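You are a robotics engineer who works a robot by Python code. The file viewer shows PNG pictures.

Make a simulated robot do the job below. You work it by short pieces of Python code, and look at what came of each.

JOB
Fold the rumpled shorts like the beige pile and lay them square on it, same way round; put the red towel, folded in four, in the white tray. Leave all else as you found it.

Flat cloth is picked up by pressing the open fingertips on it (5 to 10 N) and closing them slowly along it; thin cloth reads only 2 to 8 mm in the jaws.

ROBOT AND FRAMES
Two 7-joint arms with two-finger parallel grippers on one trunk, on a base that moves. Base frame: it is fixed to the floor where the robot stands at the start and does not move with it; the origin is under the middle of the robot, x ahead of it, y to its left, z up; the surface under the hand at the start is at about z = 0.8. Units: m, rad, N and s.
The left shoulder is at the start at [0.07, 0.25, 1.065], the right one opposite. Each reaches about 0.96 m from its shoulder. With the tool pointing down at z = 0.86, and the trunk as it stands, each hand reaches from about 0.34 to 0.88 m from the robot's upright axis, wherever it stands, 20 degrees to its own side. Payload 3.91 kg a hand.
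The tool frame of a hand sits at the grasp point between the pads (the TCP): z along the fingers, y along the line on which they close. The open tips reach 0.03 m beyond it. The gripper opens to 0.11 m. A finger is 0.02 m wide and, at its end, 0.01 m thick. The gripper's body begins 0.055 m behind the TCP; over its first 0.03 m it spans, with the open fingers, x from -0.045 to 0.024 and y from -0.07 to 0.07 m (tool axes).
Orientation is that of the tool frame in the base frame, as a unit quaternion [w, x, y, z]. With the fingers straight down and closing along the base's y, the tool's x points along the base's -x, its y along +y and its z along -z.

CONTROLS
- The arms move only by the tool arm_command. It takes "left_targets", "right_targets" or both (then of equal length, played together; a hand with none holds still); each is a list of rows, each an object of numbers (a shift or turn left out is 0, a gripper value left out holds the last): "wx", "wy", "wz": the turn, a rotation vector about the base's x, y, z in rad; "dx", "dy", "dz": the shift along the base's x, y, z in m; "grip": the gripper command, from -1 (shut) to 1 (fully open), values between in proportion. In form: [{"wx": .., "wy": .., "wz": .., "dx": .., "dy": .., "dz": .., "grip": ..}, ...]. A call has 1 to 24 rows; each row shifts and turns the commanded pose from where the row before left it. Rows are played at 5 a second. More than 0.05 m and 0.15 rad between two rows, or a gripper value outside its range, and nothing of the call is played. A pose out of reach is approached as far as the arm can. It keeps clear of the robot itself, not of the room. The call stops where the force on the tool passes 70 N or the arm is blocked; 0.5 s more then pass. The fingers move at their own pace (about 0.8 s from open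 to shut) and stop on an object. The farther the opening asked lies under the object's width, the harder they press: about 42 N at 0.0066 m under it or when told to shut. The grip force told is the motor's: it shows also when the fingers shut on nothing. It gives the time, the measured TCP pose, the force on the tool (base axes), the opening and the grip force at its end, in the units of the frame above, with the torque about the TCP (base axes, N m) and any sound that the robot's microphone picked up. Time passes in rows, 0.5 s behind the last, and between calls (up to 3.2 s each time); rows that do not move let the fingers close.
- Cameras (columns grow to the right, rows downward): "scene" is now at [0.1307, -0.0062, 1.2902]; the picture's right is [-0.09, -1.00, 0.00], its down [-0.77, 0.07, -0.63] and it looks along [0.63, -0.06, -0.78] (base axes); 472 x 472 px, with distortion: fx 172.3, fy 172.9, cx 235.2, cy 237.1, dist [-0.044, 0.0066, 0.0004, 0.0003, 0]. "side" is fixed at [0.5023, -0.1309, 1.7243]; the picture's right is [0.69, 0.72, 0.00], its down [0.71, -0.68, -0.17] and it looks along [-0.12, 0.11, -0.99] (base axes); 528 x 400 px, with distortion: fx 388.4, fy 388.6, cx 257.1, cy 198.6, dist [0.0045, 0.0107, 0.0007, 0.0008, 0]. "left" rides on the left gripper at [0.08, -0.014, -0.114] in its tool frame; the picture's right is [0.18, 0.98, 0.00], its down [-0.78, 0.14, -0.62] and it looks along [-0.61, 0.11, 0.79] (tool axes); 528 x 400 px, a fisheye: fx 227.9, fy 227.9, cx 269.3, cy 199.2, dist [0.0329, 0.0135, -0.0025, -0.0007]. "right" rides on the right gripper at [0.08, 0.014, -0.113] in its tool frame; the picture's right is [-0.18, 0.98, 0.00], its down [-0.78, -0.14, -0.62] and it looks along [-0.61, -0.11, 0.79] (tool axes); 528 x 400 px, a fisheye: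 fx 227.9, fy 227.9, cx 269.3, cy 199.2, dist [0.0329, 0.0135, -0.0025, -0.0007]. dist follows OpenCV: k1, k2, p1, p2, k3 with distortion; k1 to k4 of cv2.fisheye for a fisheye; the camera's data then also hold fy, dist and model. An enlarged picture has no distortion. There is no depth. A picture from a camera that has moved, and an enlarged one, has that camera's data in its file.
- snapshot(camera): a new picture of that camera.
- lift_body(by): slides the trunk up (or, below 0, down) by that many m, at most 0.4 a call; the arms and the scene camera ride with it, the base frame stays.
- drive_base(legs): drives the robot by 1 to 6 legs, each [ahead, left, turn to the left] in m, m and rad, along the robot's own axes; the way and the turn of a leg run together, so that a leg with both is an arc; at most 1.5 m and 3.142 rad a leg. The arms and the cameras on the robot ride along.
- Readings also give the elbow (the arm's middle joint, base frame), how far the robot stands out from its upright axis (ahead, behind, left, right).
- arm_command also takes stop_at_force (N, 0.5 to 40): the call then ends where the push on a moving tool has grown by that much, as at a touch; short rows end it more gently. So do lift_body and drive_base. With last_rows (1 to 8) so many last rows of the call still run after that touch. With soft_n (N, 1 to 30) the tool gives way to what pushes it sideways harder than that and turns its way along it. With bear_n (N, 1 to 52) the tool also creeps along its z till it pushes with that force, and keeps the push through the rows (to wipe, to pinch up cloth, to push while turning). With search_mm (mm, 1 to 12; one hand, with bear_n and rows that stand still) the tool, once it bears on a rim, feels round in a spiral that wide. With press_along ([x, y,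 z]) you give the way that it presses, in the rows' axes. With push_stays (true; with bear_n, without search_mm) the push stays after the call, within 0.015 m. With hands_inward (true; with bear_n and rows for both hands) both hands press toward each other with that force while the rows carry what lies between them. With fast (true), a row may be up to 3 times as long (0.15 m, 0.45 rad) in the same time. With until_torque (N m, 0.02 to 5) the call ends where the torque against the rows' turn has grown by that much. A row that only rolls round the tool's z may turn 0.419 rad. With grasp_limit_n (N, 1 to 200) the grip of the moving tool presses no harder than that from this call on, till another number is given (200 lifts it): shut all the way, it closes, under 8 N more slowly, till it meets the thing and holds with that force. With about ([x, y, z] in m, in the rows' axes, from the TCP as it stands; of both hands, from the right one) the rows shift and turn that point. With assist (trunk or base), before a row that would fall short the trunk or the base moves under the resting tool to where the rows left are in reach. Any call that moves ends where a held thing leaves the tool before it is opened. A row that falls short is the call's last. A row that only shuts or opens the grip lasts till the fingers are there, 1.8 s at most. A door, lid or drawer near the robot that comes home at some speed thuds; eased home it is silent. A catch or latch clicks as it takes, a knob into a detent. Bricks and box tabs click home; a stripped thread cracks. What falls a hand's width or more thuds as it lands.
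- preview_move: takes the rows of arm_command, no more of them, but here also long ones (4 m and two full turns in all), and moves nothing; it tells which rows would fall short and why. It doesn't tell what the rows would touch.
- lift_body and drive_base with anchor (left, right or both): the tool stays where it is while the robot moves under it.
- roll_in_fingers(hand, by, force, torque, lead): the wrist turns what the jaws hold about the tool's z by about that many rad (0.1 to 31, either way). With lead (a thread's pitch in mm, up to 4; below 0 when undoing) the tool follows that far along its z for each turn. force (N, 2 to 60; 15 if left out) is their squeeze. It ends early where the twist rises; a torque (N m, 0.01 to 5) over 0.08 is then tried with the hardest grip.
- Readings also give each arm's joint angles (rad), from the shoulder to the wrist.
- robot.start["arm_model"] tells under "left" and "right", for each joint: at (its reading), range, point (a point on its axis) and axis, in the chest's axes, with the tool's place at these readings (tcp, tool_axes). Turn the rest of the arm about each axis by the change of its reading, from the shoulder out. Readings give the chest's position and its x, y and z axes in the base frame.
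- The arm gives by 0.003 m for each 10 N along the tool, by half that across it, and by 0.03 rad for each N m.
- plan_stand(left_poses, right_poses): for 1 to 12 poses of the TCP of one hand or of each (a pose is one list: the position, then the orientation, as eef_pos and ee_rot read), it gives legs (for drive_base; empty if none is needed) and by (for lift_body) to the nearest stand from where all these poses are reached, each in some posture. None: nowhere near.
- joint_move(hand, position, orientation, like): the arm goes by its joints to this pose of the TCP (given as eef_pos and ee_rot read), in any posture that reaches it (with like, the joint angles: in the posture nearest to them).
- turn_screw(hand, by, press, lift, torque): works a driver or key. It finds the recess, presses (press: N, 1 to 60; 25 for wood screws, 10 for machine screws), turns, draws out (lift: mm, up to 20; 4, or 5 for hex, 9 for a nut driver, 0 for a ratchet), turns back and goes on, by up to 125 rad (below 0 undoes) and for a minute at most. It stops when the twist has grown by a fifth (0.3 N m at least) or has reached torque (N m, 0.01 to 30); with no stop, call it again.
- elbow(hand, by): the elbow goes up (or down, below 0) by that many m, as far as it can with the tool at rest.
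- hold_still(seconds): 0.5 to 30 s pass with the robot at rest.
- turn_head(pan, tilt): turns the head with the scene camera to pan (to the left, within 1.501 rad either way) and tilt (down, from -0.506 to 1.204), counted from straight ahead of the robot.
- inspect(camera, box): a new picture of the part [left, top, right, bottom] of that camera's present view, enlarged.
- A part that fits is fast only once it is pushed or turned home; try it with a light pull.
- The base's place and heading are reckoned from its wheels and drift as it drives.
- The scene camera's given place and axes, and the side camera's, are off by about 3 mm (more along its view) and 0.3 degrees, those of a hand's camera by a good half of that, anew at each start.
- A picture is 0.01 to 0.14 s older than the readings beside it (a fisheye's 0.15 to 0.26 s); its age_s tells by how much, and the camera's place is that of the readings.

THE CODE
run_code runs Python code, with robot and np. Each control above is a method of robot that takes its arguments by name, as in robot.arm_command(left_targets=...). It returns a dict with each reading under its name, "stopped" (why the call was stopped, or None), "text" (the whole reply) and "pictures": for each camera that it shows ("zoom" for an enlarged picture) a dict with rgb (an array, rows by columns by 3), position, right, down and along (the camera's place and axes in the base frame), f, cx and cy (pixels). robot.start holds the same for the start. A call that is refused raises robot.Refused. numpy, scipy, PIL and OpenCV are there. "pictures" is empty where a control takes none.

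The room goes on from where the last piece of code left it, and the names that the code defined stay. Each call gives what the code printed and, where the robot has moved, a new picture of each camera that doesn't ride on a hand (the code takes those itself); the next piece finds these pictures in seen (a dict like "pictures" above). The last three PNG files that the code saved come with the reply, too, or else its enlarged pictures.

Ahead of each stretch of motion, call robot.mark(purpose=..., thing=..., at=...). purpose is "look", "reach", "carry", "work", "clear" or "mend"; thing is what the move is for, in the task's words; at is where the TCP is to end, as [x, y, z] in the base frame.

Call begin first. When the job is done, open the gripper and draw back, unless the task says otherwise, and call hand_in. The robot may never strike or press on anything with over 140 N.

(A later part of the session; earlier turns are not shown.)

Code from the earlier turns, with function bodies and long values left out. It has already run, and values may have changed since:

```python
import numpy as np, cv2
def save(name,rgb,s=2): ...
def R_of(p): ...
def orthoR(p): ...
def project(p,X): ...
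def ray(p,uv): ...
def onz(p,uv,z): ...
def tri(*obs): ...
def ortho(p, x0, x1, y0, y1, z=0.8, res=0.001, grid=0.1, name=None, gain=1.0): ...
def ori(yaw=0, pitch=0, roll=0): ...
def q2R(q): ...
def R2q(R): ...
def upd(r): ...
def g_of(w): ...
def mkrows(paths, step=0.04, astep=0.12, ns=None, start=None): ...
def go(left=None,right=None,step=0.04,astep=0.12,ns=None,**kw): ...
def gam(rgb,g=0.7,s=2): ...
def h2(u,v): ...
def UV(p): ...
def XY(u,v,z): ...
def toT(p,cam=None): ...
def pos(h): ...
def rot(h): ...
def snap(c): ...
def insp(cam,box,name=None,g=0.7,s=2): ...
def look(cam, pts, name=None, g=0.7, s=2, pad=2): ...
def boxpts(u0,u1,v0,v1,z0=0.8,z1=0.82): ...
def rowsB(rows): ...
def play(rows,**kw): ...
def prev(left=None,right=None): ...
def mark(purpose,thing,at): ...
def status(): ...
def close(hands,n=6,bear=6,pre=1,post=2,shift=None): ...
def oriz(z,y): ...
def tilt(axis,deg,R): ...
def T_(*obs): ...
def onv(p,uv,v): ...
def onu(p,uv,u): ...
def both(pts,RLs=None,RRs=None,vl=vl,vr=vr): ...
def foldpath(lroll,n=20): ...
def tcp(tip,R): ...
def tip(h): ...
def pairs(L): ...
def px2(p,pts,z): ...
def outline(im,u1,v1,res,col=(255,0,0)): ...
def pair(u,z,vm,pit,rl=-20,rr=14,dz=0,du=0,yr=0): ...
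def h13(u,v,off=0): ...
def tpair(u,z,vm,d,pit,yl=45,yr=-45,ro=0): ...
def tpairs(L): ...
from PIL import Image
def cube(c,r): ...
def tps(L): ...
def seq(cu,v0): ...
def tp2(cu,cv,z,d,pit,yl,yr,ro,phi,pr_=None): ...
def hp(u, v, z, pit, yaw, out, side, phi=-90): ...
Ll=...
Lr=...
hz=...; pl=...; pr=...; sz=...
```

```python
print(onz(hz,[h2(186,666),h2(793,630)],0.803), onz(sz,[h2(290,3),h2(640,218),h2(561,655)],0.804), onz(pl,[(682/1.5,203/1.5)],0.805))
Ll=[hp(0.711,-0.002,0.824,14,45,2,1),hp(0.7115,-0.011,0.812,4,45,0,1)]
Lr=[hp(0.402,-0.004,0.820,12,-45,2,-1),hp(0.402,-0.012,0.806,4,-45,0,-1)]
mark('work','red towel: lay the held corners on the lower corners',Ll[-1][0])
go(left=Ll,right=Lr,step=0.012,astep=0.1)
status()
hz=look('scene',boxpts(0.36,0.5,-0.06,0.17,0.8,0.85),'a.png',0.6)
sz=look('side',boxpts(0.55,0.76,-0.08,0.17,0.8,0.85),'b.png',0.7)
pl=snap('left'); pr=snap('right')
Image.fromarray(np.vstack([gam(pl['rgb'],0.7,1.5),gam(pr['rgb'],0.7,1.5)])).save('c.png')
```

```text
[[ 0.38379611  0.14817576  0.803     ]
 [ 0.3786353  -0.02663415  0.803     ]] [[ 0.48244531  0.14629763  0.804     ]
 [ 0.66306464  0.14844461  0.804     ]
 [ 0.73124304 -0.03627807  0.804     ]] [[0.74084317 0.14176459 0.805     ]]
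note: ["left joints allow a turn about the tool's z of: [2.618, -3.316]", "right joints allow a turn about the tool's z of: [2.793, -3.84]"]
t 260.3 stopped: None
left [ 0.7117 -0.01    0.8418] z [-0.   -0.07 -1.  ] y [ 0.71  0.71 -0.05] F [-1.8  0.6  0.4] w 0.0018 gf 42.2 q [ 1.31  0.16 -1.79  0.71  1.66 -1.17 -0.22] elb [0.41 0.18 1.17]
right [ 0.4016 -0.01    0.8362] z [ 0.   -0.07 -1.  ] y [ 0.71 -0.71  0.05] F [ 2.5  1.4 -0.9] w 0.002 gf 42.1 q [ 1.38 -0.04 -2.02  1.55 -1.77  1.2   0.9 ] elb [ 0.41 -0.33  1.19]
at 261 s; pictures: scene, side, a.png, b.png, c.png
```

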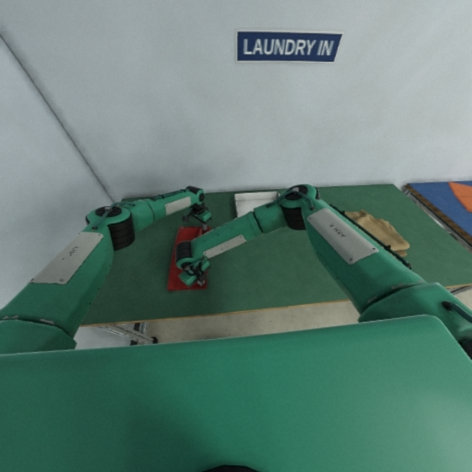

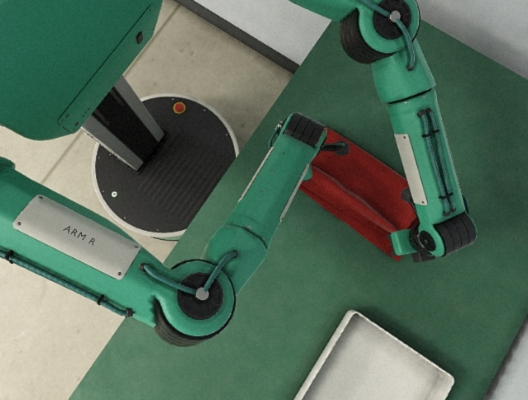

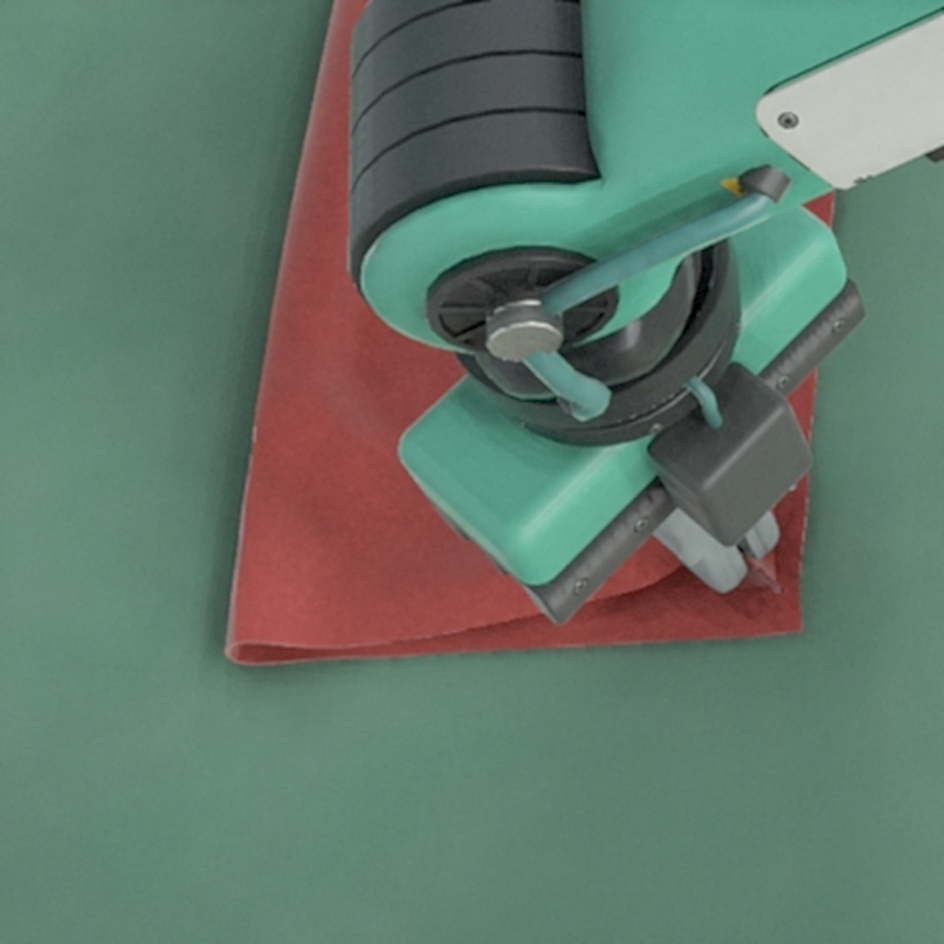

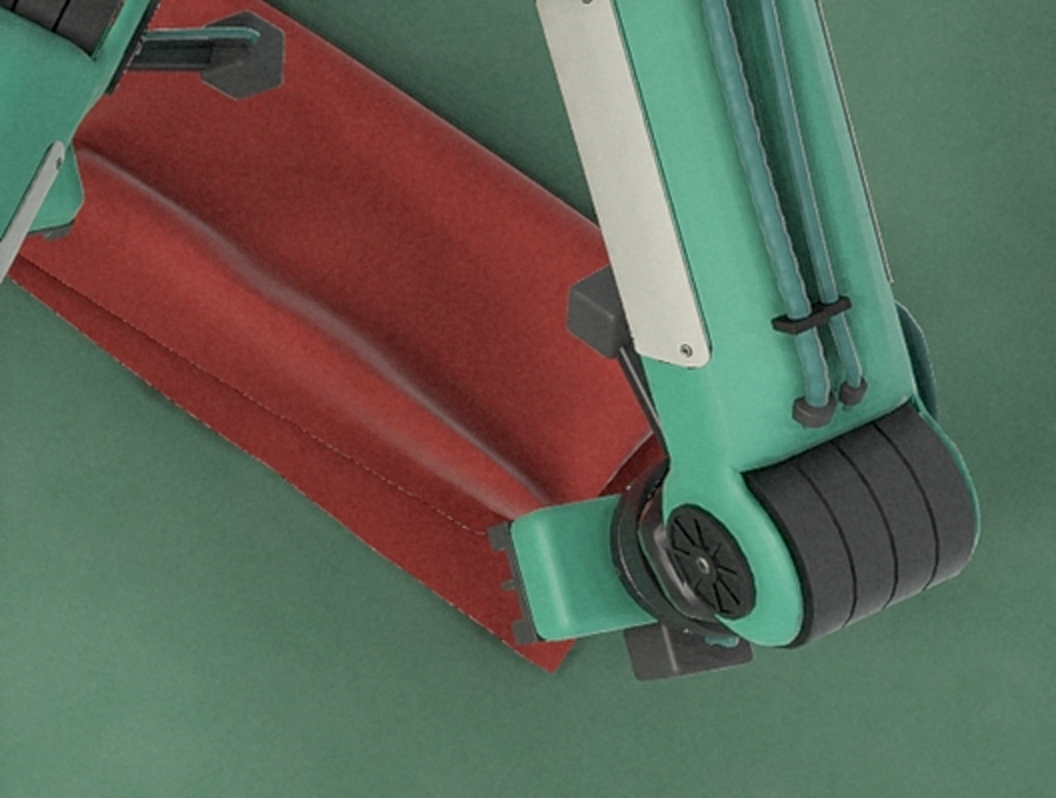

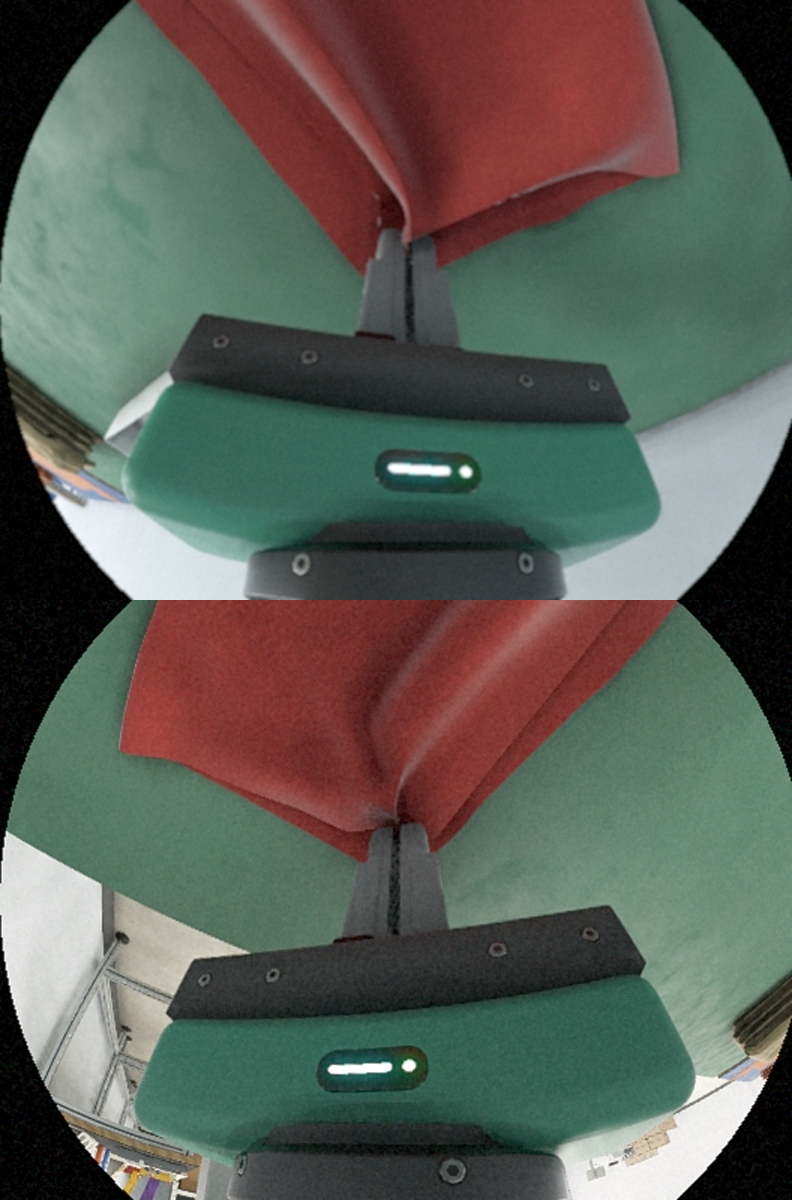

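```python
Ll=[hp(0.7115,-0.015,0.808,0,45,0,1)]
Lr=[hp(0.402,-0.015,0.802,0,-45,0,-1)]
go(left=Ll,right=Lr,step=0.01,astep=0.1)
gs=[-1,-1,g_of(0.006),g_of(0.012),g_of(0.018),g_of(0.024),g_of(0.027)]
mark('clear','red towel: let go of the corners',pos('left')+[0,0,0.05])
play({h:[dict(grip=float(g)) for g in gs] for h in('left','right')},bear_n=2)
status()
go(left=[(pos('left')+[0,0,0.02],None,None),(pos('left')+[0.005,0.02,0.07],None,None)],right=[(pos('right')+[0,0,0.02],None,None),(pos('right')+[0.0,-0.03,0.08],None,None)],step=0.025)
status()
hz=look('scene',boxpts(0.36,0.6,-0.06,0.17,0.8,0.85),'a.png',0.6)
sz=look('side',boxpts(0.45,0.76,-0.08,0.17,0.8,0.85),'b.png',0.7)
pl=snap('left'); pr=snap('right')
Image.fromarray(np.vstack([gam(pl['rgb'],0.7,1.5),gam(pr['rgb'],0.7,1.5)])).save('c.png')
```

```text
note: ["left joints allow a turn about the tool's z of: [2.793, -3.142]", "right joints allow a turn about the tool's z of: [2.793, -3.84]"]
note: ["left joints allow a turn about the tool's z of: [2.793, -3.142]", "right joints allow a turn about the tool's z of: [2.793, -3.84]"]
t 263.4 stopped: None
left [ 0.7116 -0.0151  0.8358] z [ 0.01 -0.   -1.  ] y [0.71 0.7  0.  ] F [0.1 0.4 1.7] w 0.0264 gf 0.0 q [ 1.33  0.11 -1.86  0.68  1.65 -1.17 -0.19] elb [0.41 0.16 1.17]
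right [ 0.4027 -0.0151  0.8304] z [-0.   -0.01 -1.  ] y [ 0.71 -0.71  0.  ] F [0.6 1.4 1.8] w 0.0264 gf 0.0 q [ 1.37  0.   -2.01  1.58 -1.8   1.14  0.88] elb [ 0.41 -0.35  1.18]
note: ["left joints allow a turn about the tool's z of: [2.793, -3.142]", "right joints allow a turn about the tool's z of: [2.094, -3.84]"]
t 265.2 stopped: None
left [0.7164 0.0061 0.9057] z [ 0.01 -0.   -1.  ] y [0.71 0.7  0.  ] F [0.8 0.1 0.5] w 0.0266 gf 0.1 q [ 1.44  0.21 -1.85  0.85  1.67 -1.24 -0.15] elb [0.41 0.2  1.21]
right [ 0.4019 -0.0455  0.9098] z [-0.   -0.01 -1.  ] y [ 0.71 -0.71  0.  ] F [ 0.3  1.1 -0.6] w 0.0266 gf 0.1 q [ 1.5   0.11 -1.94  1.76 -1.72  1.22  0.91] elb [ 0.42 -0.39  1.23]
at 265 s; pictures: scene, side, a.png, b.png, c.png
```

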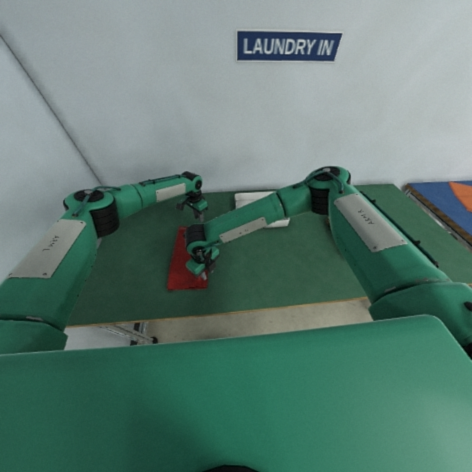

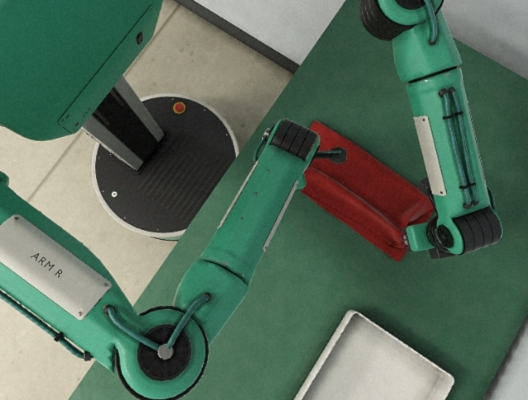

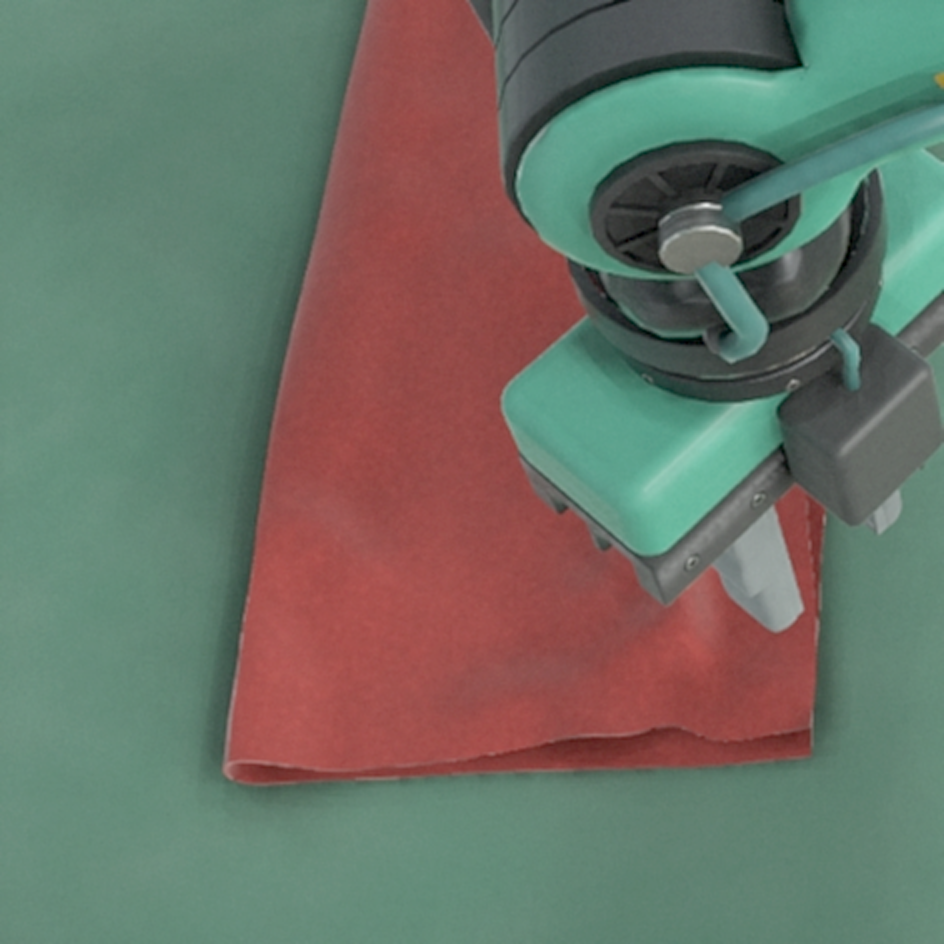

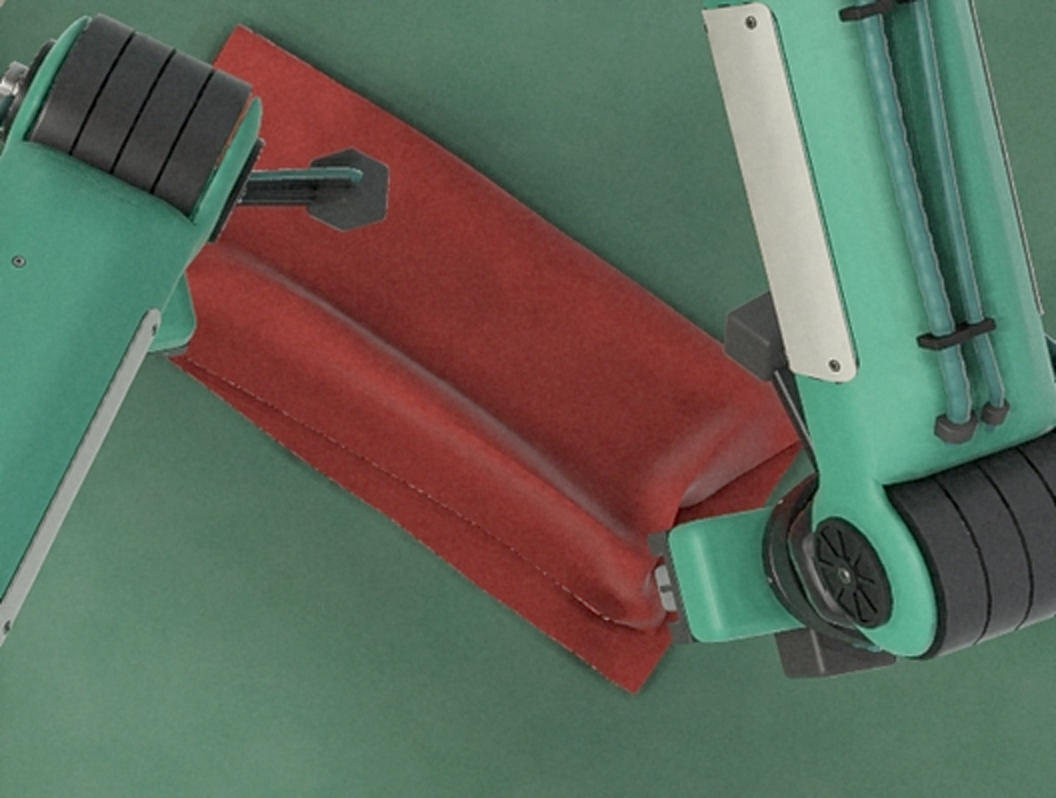

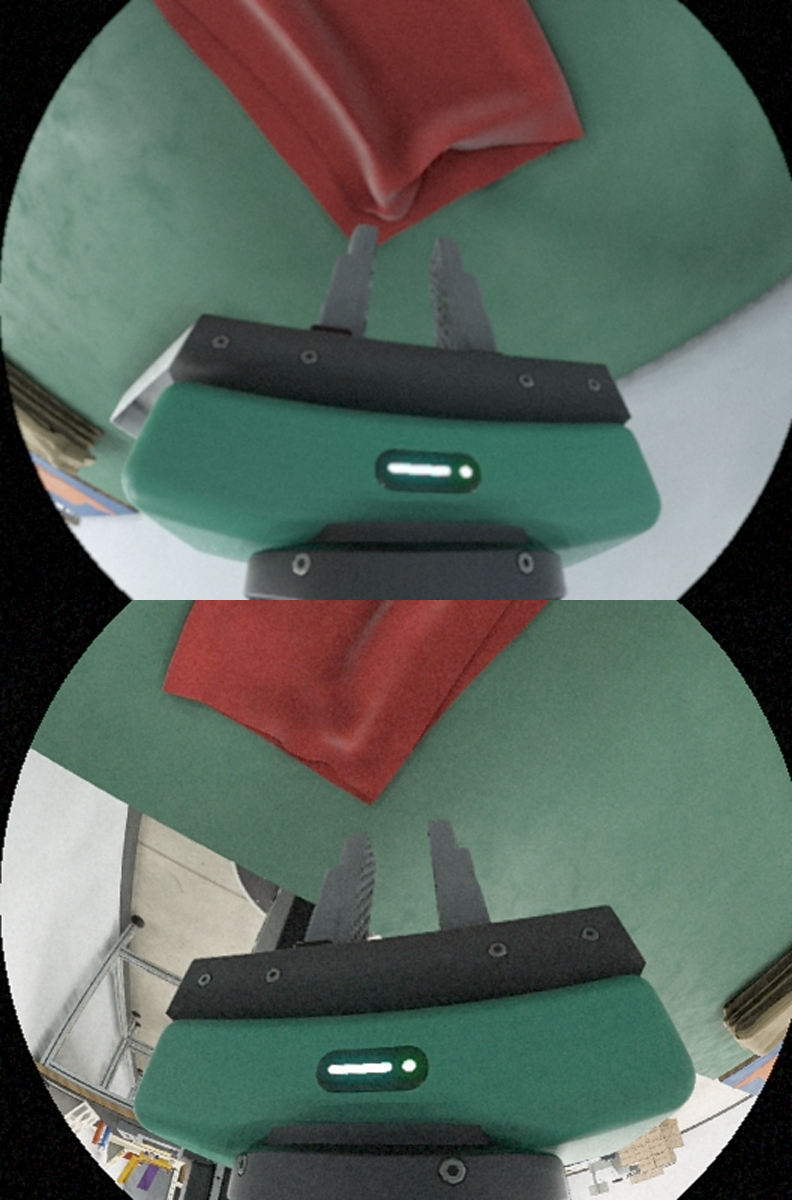

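```python
a=insp('left',[215,70,400,175],'a.png',0.65)
b=look('side',boxpts(0.66,0.745,-0.05,0.06,0.8,0.82),'b.png',0.65)
c=look('scene',boxpts(0.62,0.76,-0.06,0.16,0.8,0.83),'c.png',0.6)
```

```text
at 265 s; pictures: a.png, b.png, c.png
```

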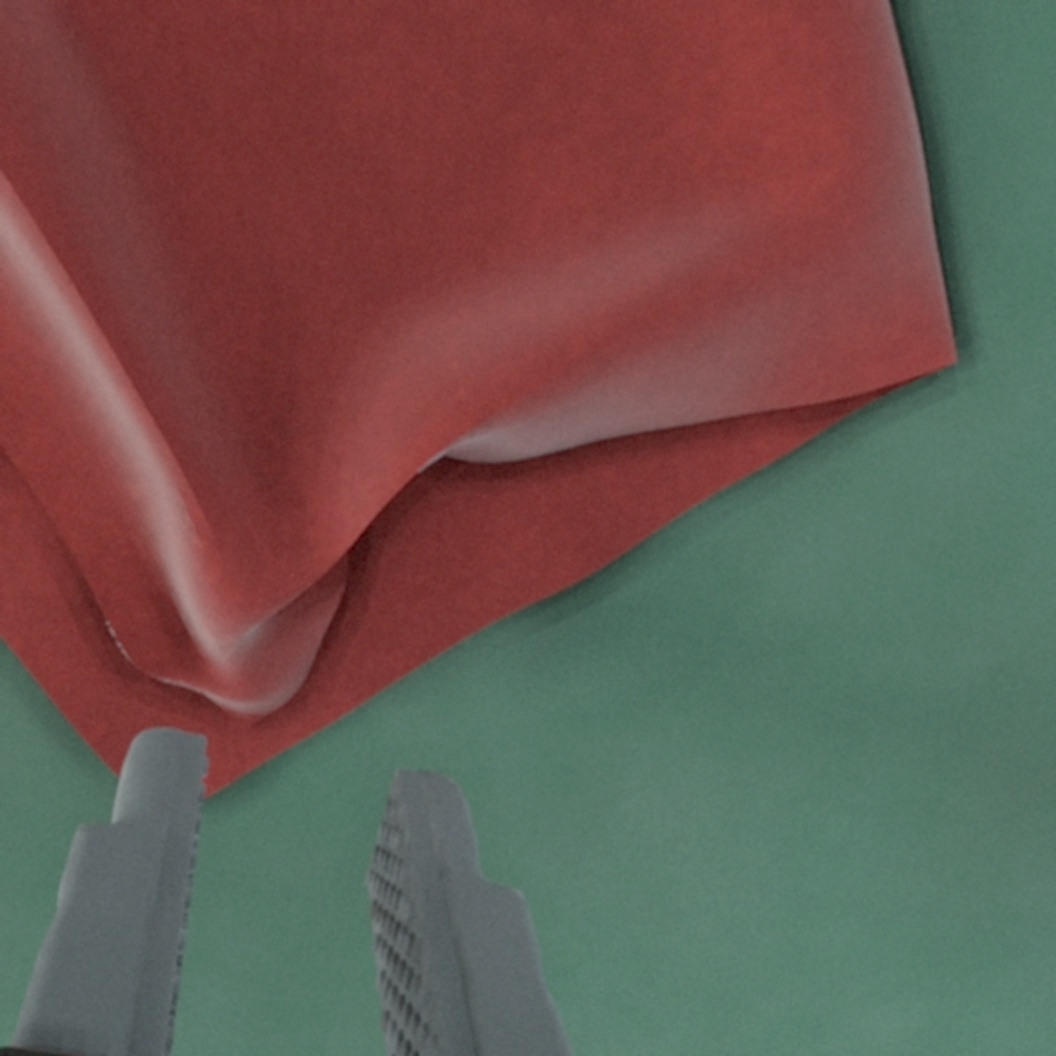

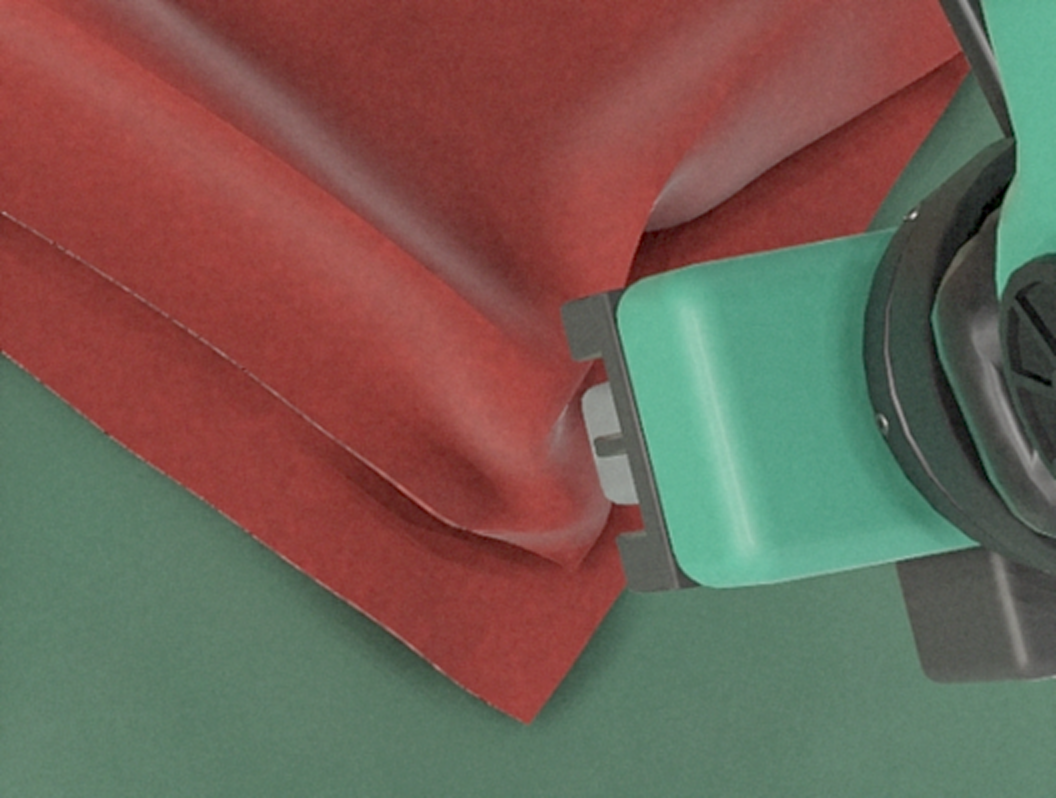

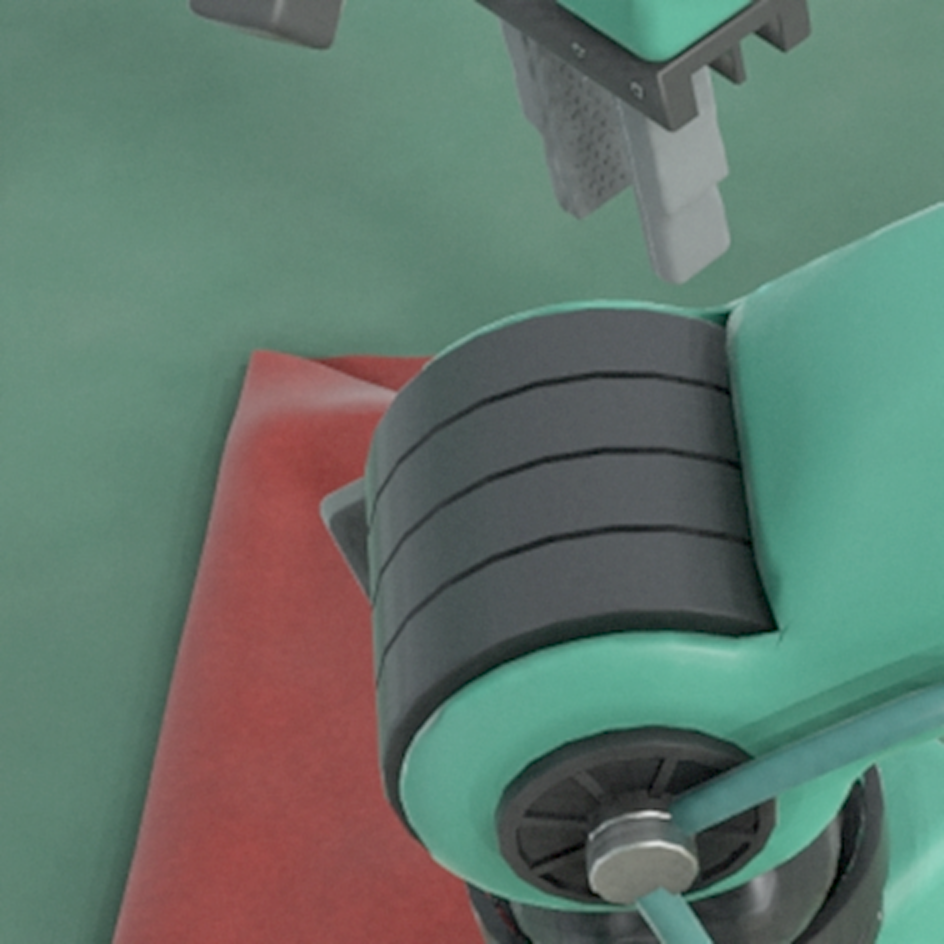

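```python
o1=ortho(hz,0.36,0.50,-0.05,0.16,z=0.803,res=0.00025,grid=0.02)
rz=look('right',boxpts(0.37,0.50,-0.04,0.15,0.8,0.81),None)
o2=ortho(rz,0.36,0.50,-0.05,0.16,z=0.803,res=0.00025,grid=0.02)
Image.fromarray(gam(np.vstack([o1,o2]),0.65,1)).save('a.png')
ts=look('side',boxpts(0.66,0.97,-0.5,-0.17,0.8,0.86),None)
ortho(ts,0.64,1.0,-0.52,-0.14,z=0.852,res=0.0005,grid=0.02,name='b.png')
print(pos('left'),pos('right'))
```

```text
[0.71635066 0.0061364  0.9057    ] [ 0.40193999 -0.04546915  0.9098    ]
at 265 s; pictures: a.png, b.png
```

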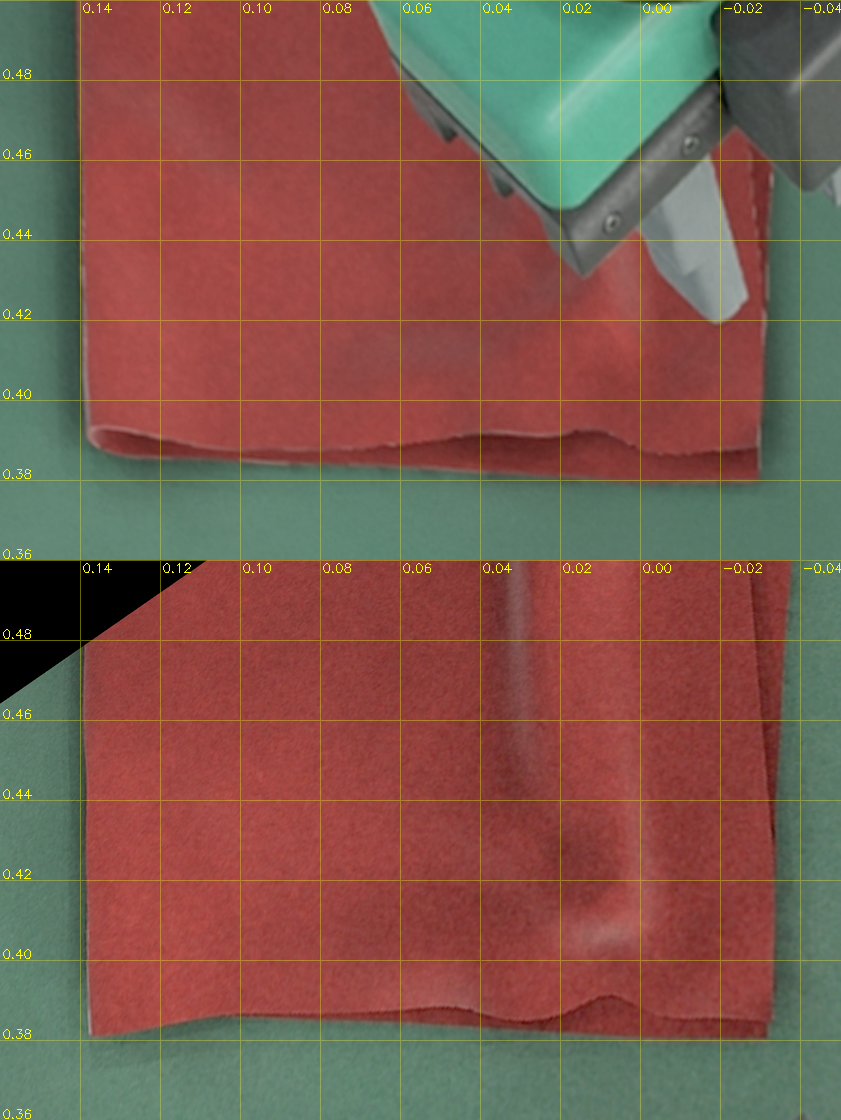

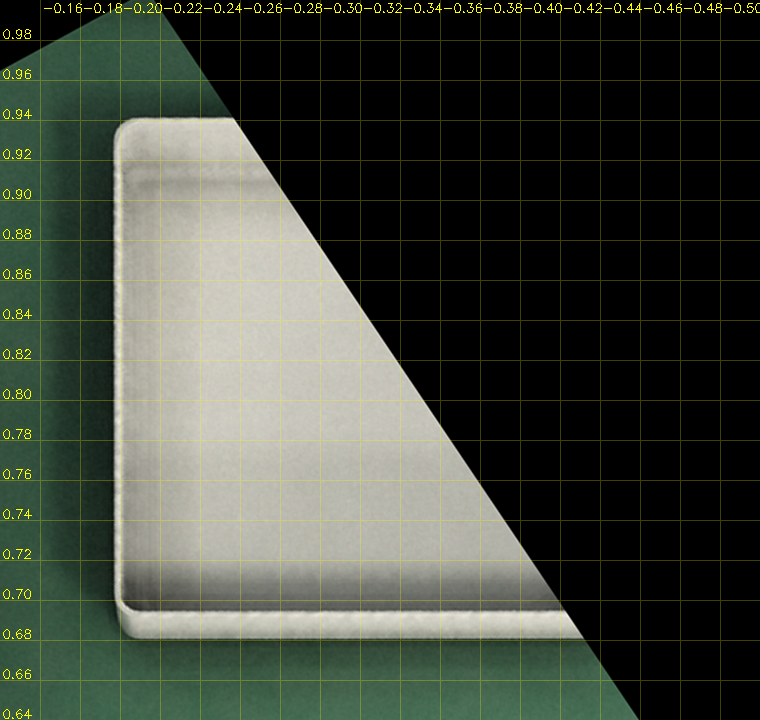

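```python
def RL(yaw=-90,inw=5,pit=0): return tilt([0,1,0],-pit,tilt([1,0,0],-inw,ori(yaw)))
def RR(yaw=-270,inw=5,pit=0): return tilt([0,1,0],-pit,tilt([1,0,0],inw,ori(yaw)))
g=g_of(0.024)
Ll=[(tcp([0.62,0.075,0.885],RL(-60,2)),RL(-60,2),g),(tcp([0.48,0.125,0.875],RL(-80,4)),RL(-80,4),g),(tcp([0.411,0.123,0.84],RL()),RL(),g)]
Lr=[(tcp([0.405,-0.045,0.88],RR(-185,2)),RR(-185,2),g),(tcp([0.41,-0.035,0.87],RR(-235,4)),RR(-235,4),g),(tcp([0.411,-0.016,0.835],RR()),RR(),g)]
print(prev(left=Ll,right=Lr))
```

```text
preview: every row is in reach
True
at 265 s; pictures: scene, side
```

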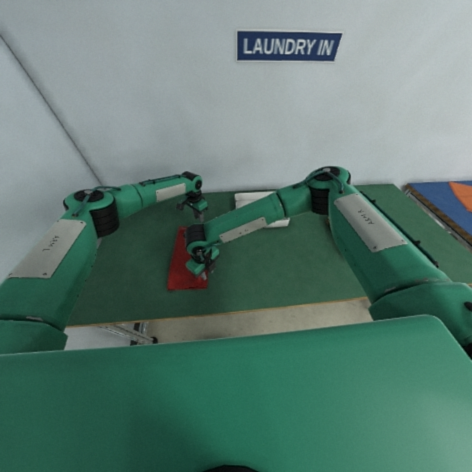

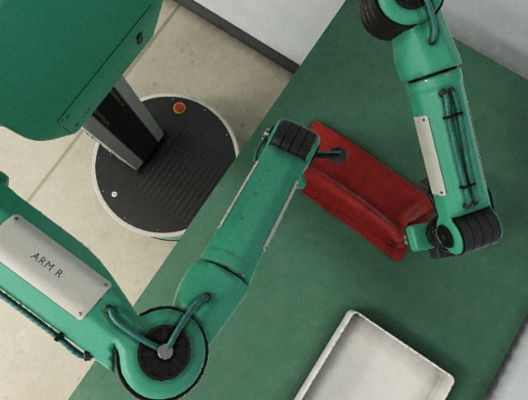

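```python
def sp(u,z,vm,d=0.139,pit=0,inw=5,yl=-90,yr=-270):
    a=RL(yl,inw,pit); b=RR(yr,inw,pit)
    return (tcp([u,vm+d/2,z],a),a,None),(tcp([u,vm-d/2,z],b),b,None)
def sps(L):
    P_=[sp(*a) for a in L]; return dict(left=[p[0] for p in P_],right=[p[1] for p in P_])
nxt=sps([(0.411,0.805,0.0535),(0.47,0.95,0.0535),(0.56,1.14,0.04),(0.59,1.20,-0.117)])
print(prev(left=Ll+nxt['left'],right=Lr+nxt['right']))
mark('reach','red towel: near corners of the folded strip',Ll[-1][0])
go(left=Ll,right=Lr,step=0.04,astep=0.14)
status()
pl=snap('left'); pr=snap('right')
Image.fromarray(np.vstack([gam(pl['rgb'],0.7,1.5),gam(pr['rgb'],0.7,1.5)])).save('c.png')
o1=ortho(pl,0.36,0.50,-0.05,0.16,z=0.803,res=0.00025,grid=0.02)
o2=ortho(pr,0.36,0.50,-0.05,0.16,z=0.803,res=0.00025,grid=0.02)
Image.fromarray(gam(np.vstack([o1,o2]),0.65,1)).save('a.png')
print(tip('left'),tip('right'))
```

```text
preview: every row is in reach
True
note: ["left joints allow a turn about the tool's z of: [2.618, -3.491]", "right joints allow a turn about the tool's z of: [0.524, -6.109]"]
t 269.7 stopped: None
left [0.4111 0.1266 0.8701] z [-0.   -0.08 -1.  ] y [ 1.  0. -0.] F [1.  0.8 0.6] w 0.0252 gf 0.1 q [ 1.46  0.92 -2.05  2.04  1.26 -1.03 -0.36] elb [0.28 0.44 1.23]
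right [ 0.411  -0.0175  0.8641] z [-0.    0.08 -1.  ] y [-1. -0.  0.] F [ 0.2  0.7 -0.7] w 0.0246 gf 0.0 q [ 0.93  0.13 -1.43  1.66 -2.19  1.58  3.01] elb [ 0.34 -0.4   1.04]
[0.41102216 0.12416336 0.84020149] [ 0.4109763 -0.0150258  0.8341989]
at 270 s; pictures: scene, side, c.png, a.png
```

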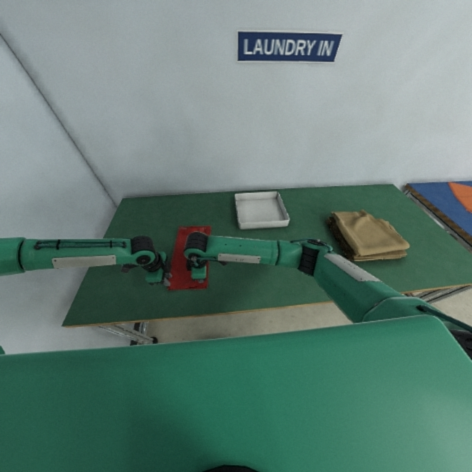

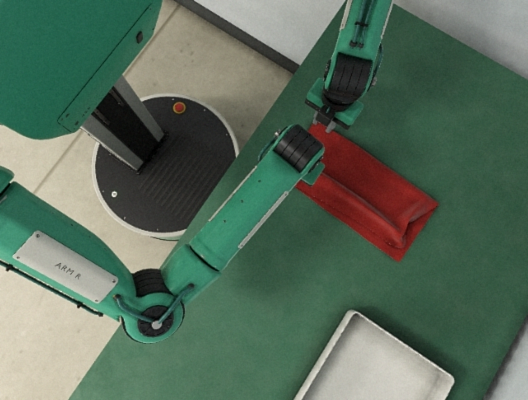

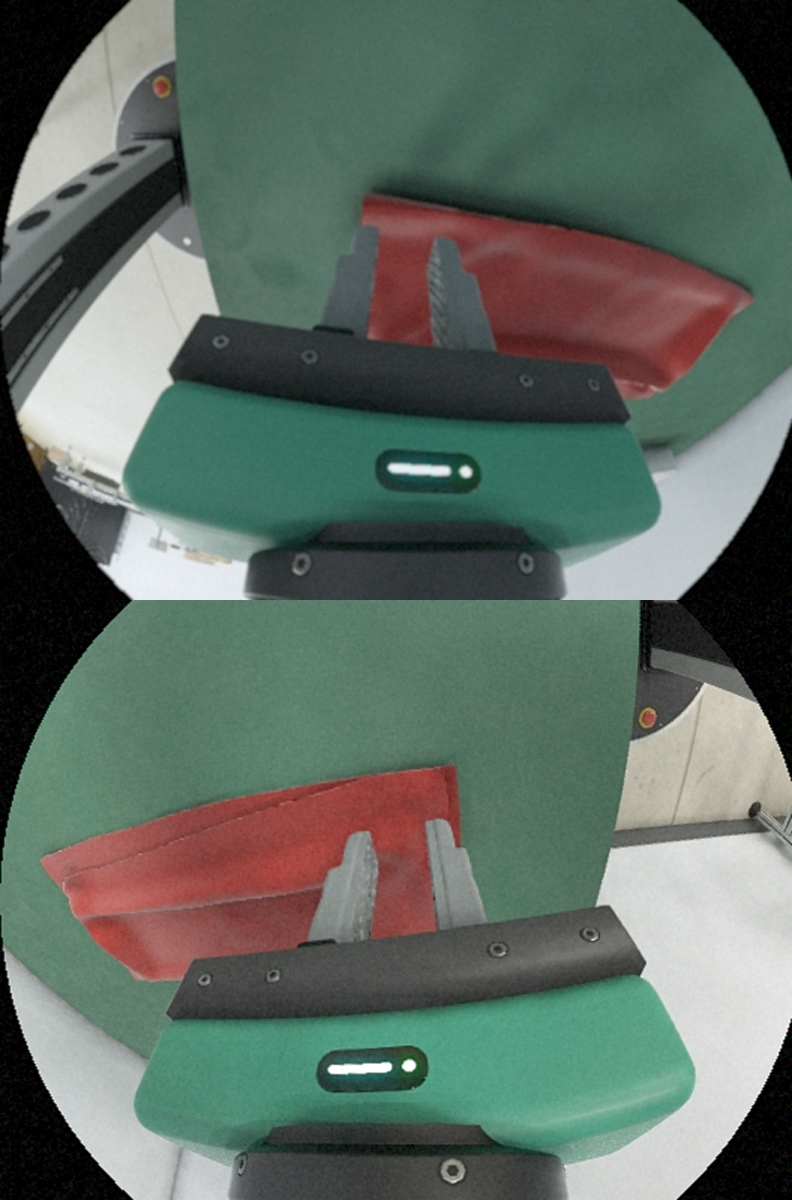

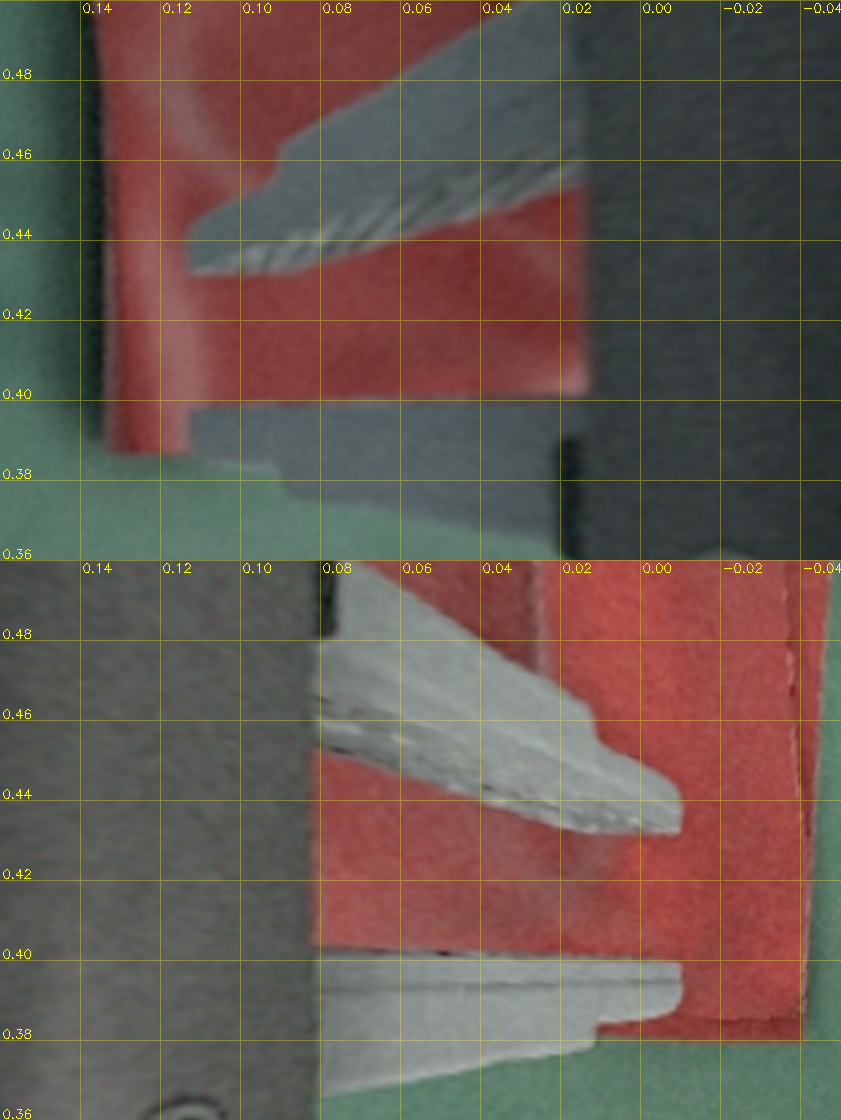

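```python
go(left=[(tcp([0.4115,0.122,0.811],RL()),RL(),None)],right=[(tcp([0.4115,-0.023,0.805],RR()),RR(),None)],step=0.016)
mark('work','red towel: pinch both layers at the near corners',pos('left'))
close(['left','right'],n=6,bear=7,pre=4,post=3)
status()
a=insp('left',[200,100,340,200],'a.png',0.7)
b=insp('right',[190,100,330,200],'b.png',0.7)
```

```text
note: ["left joints allow a turn about the tool's z of: [2.793, -3.491]", "right joints allow a turn about the tool's z of: [0.524, -6.109]"]
note: ["left joints allow a turn about the tool's z of: [2.793, -3.491]", "right joints allow a turn about the tool's z of: [0.524, -6.109]"]
t 276.3 stopped: None
left [0.4118 0.1232 0.8352] z [ 0.   -0.09 -1.  ] y [1. 0. 0.] F [1.2 1.4 4.7] w 0.0 gf 32.0 q [ 1.38  0.89 -2.05  1.98  1.2  -0.98 -0.35] elb [0.28 0.43 1.21]
right [ 0.4113 -0.0245  0.8293] z [ 0.    0.09 -1.  ] y [-1.  0. -0.] F [-0.2 -1.1  9. ] w 0.0 gf 32.3 q [ 0.89  0.15 -1.45  1.61 -2.23  1.51  2.98] elb [ 0.33 -0.41  1.02]
at 276 s; pictures: scene, side, a.png, b.png
```

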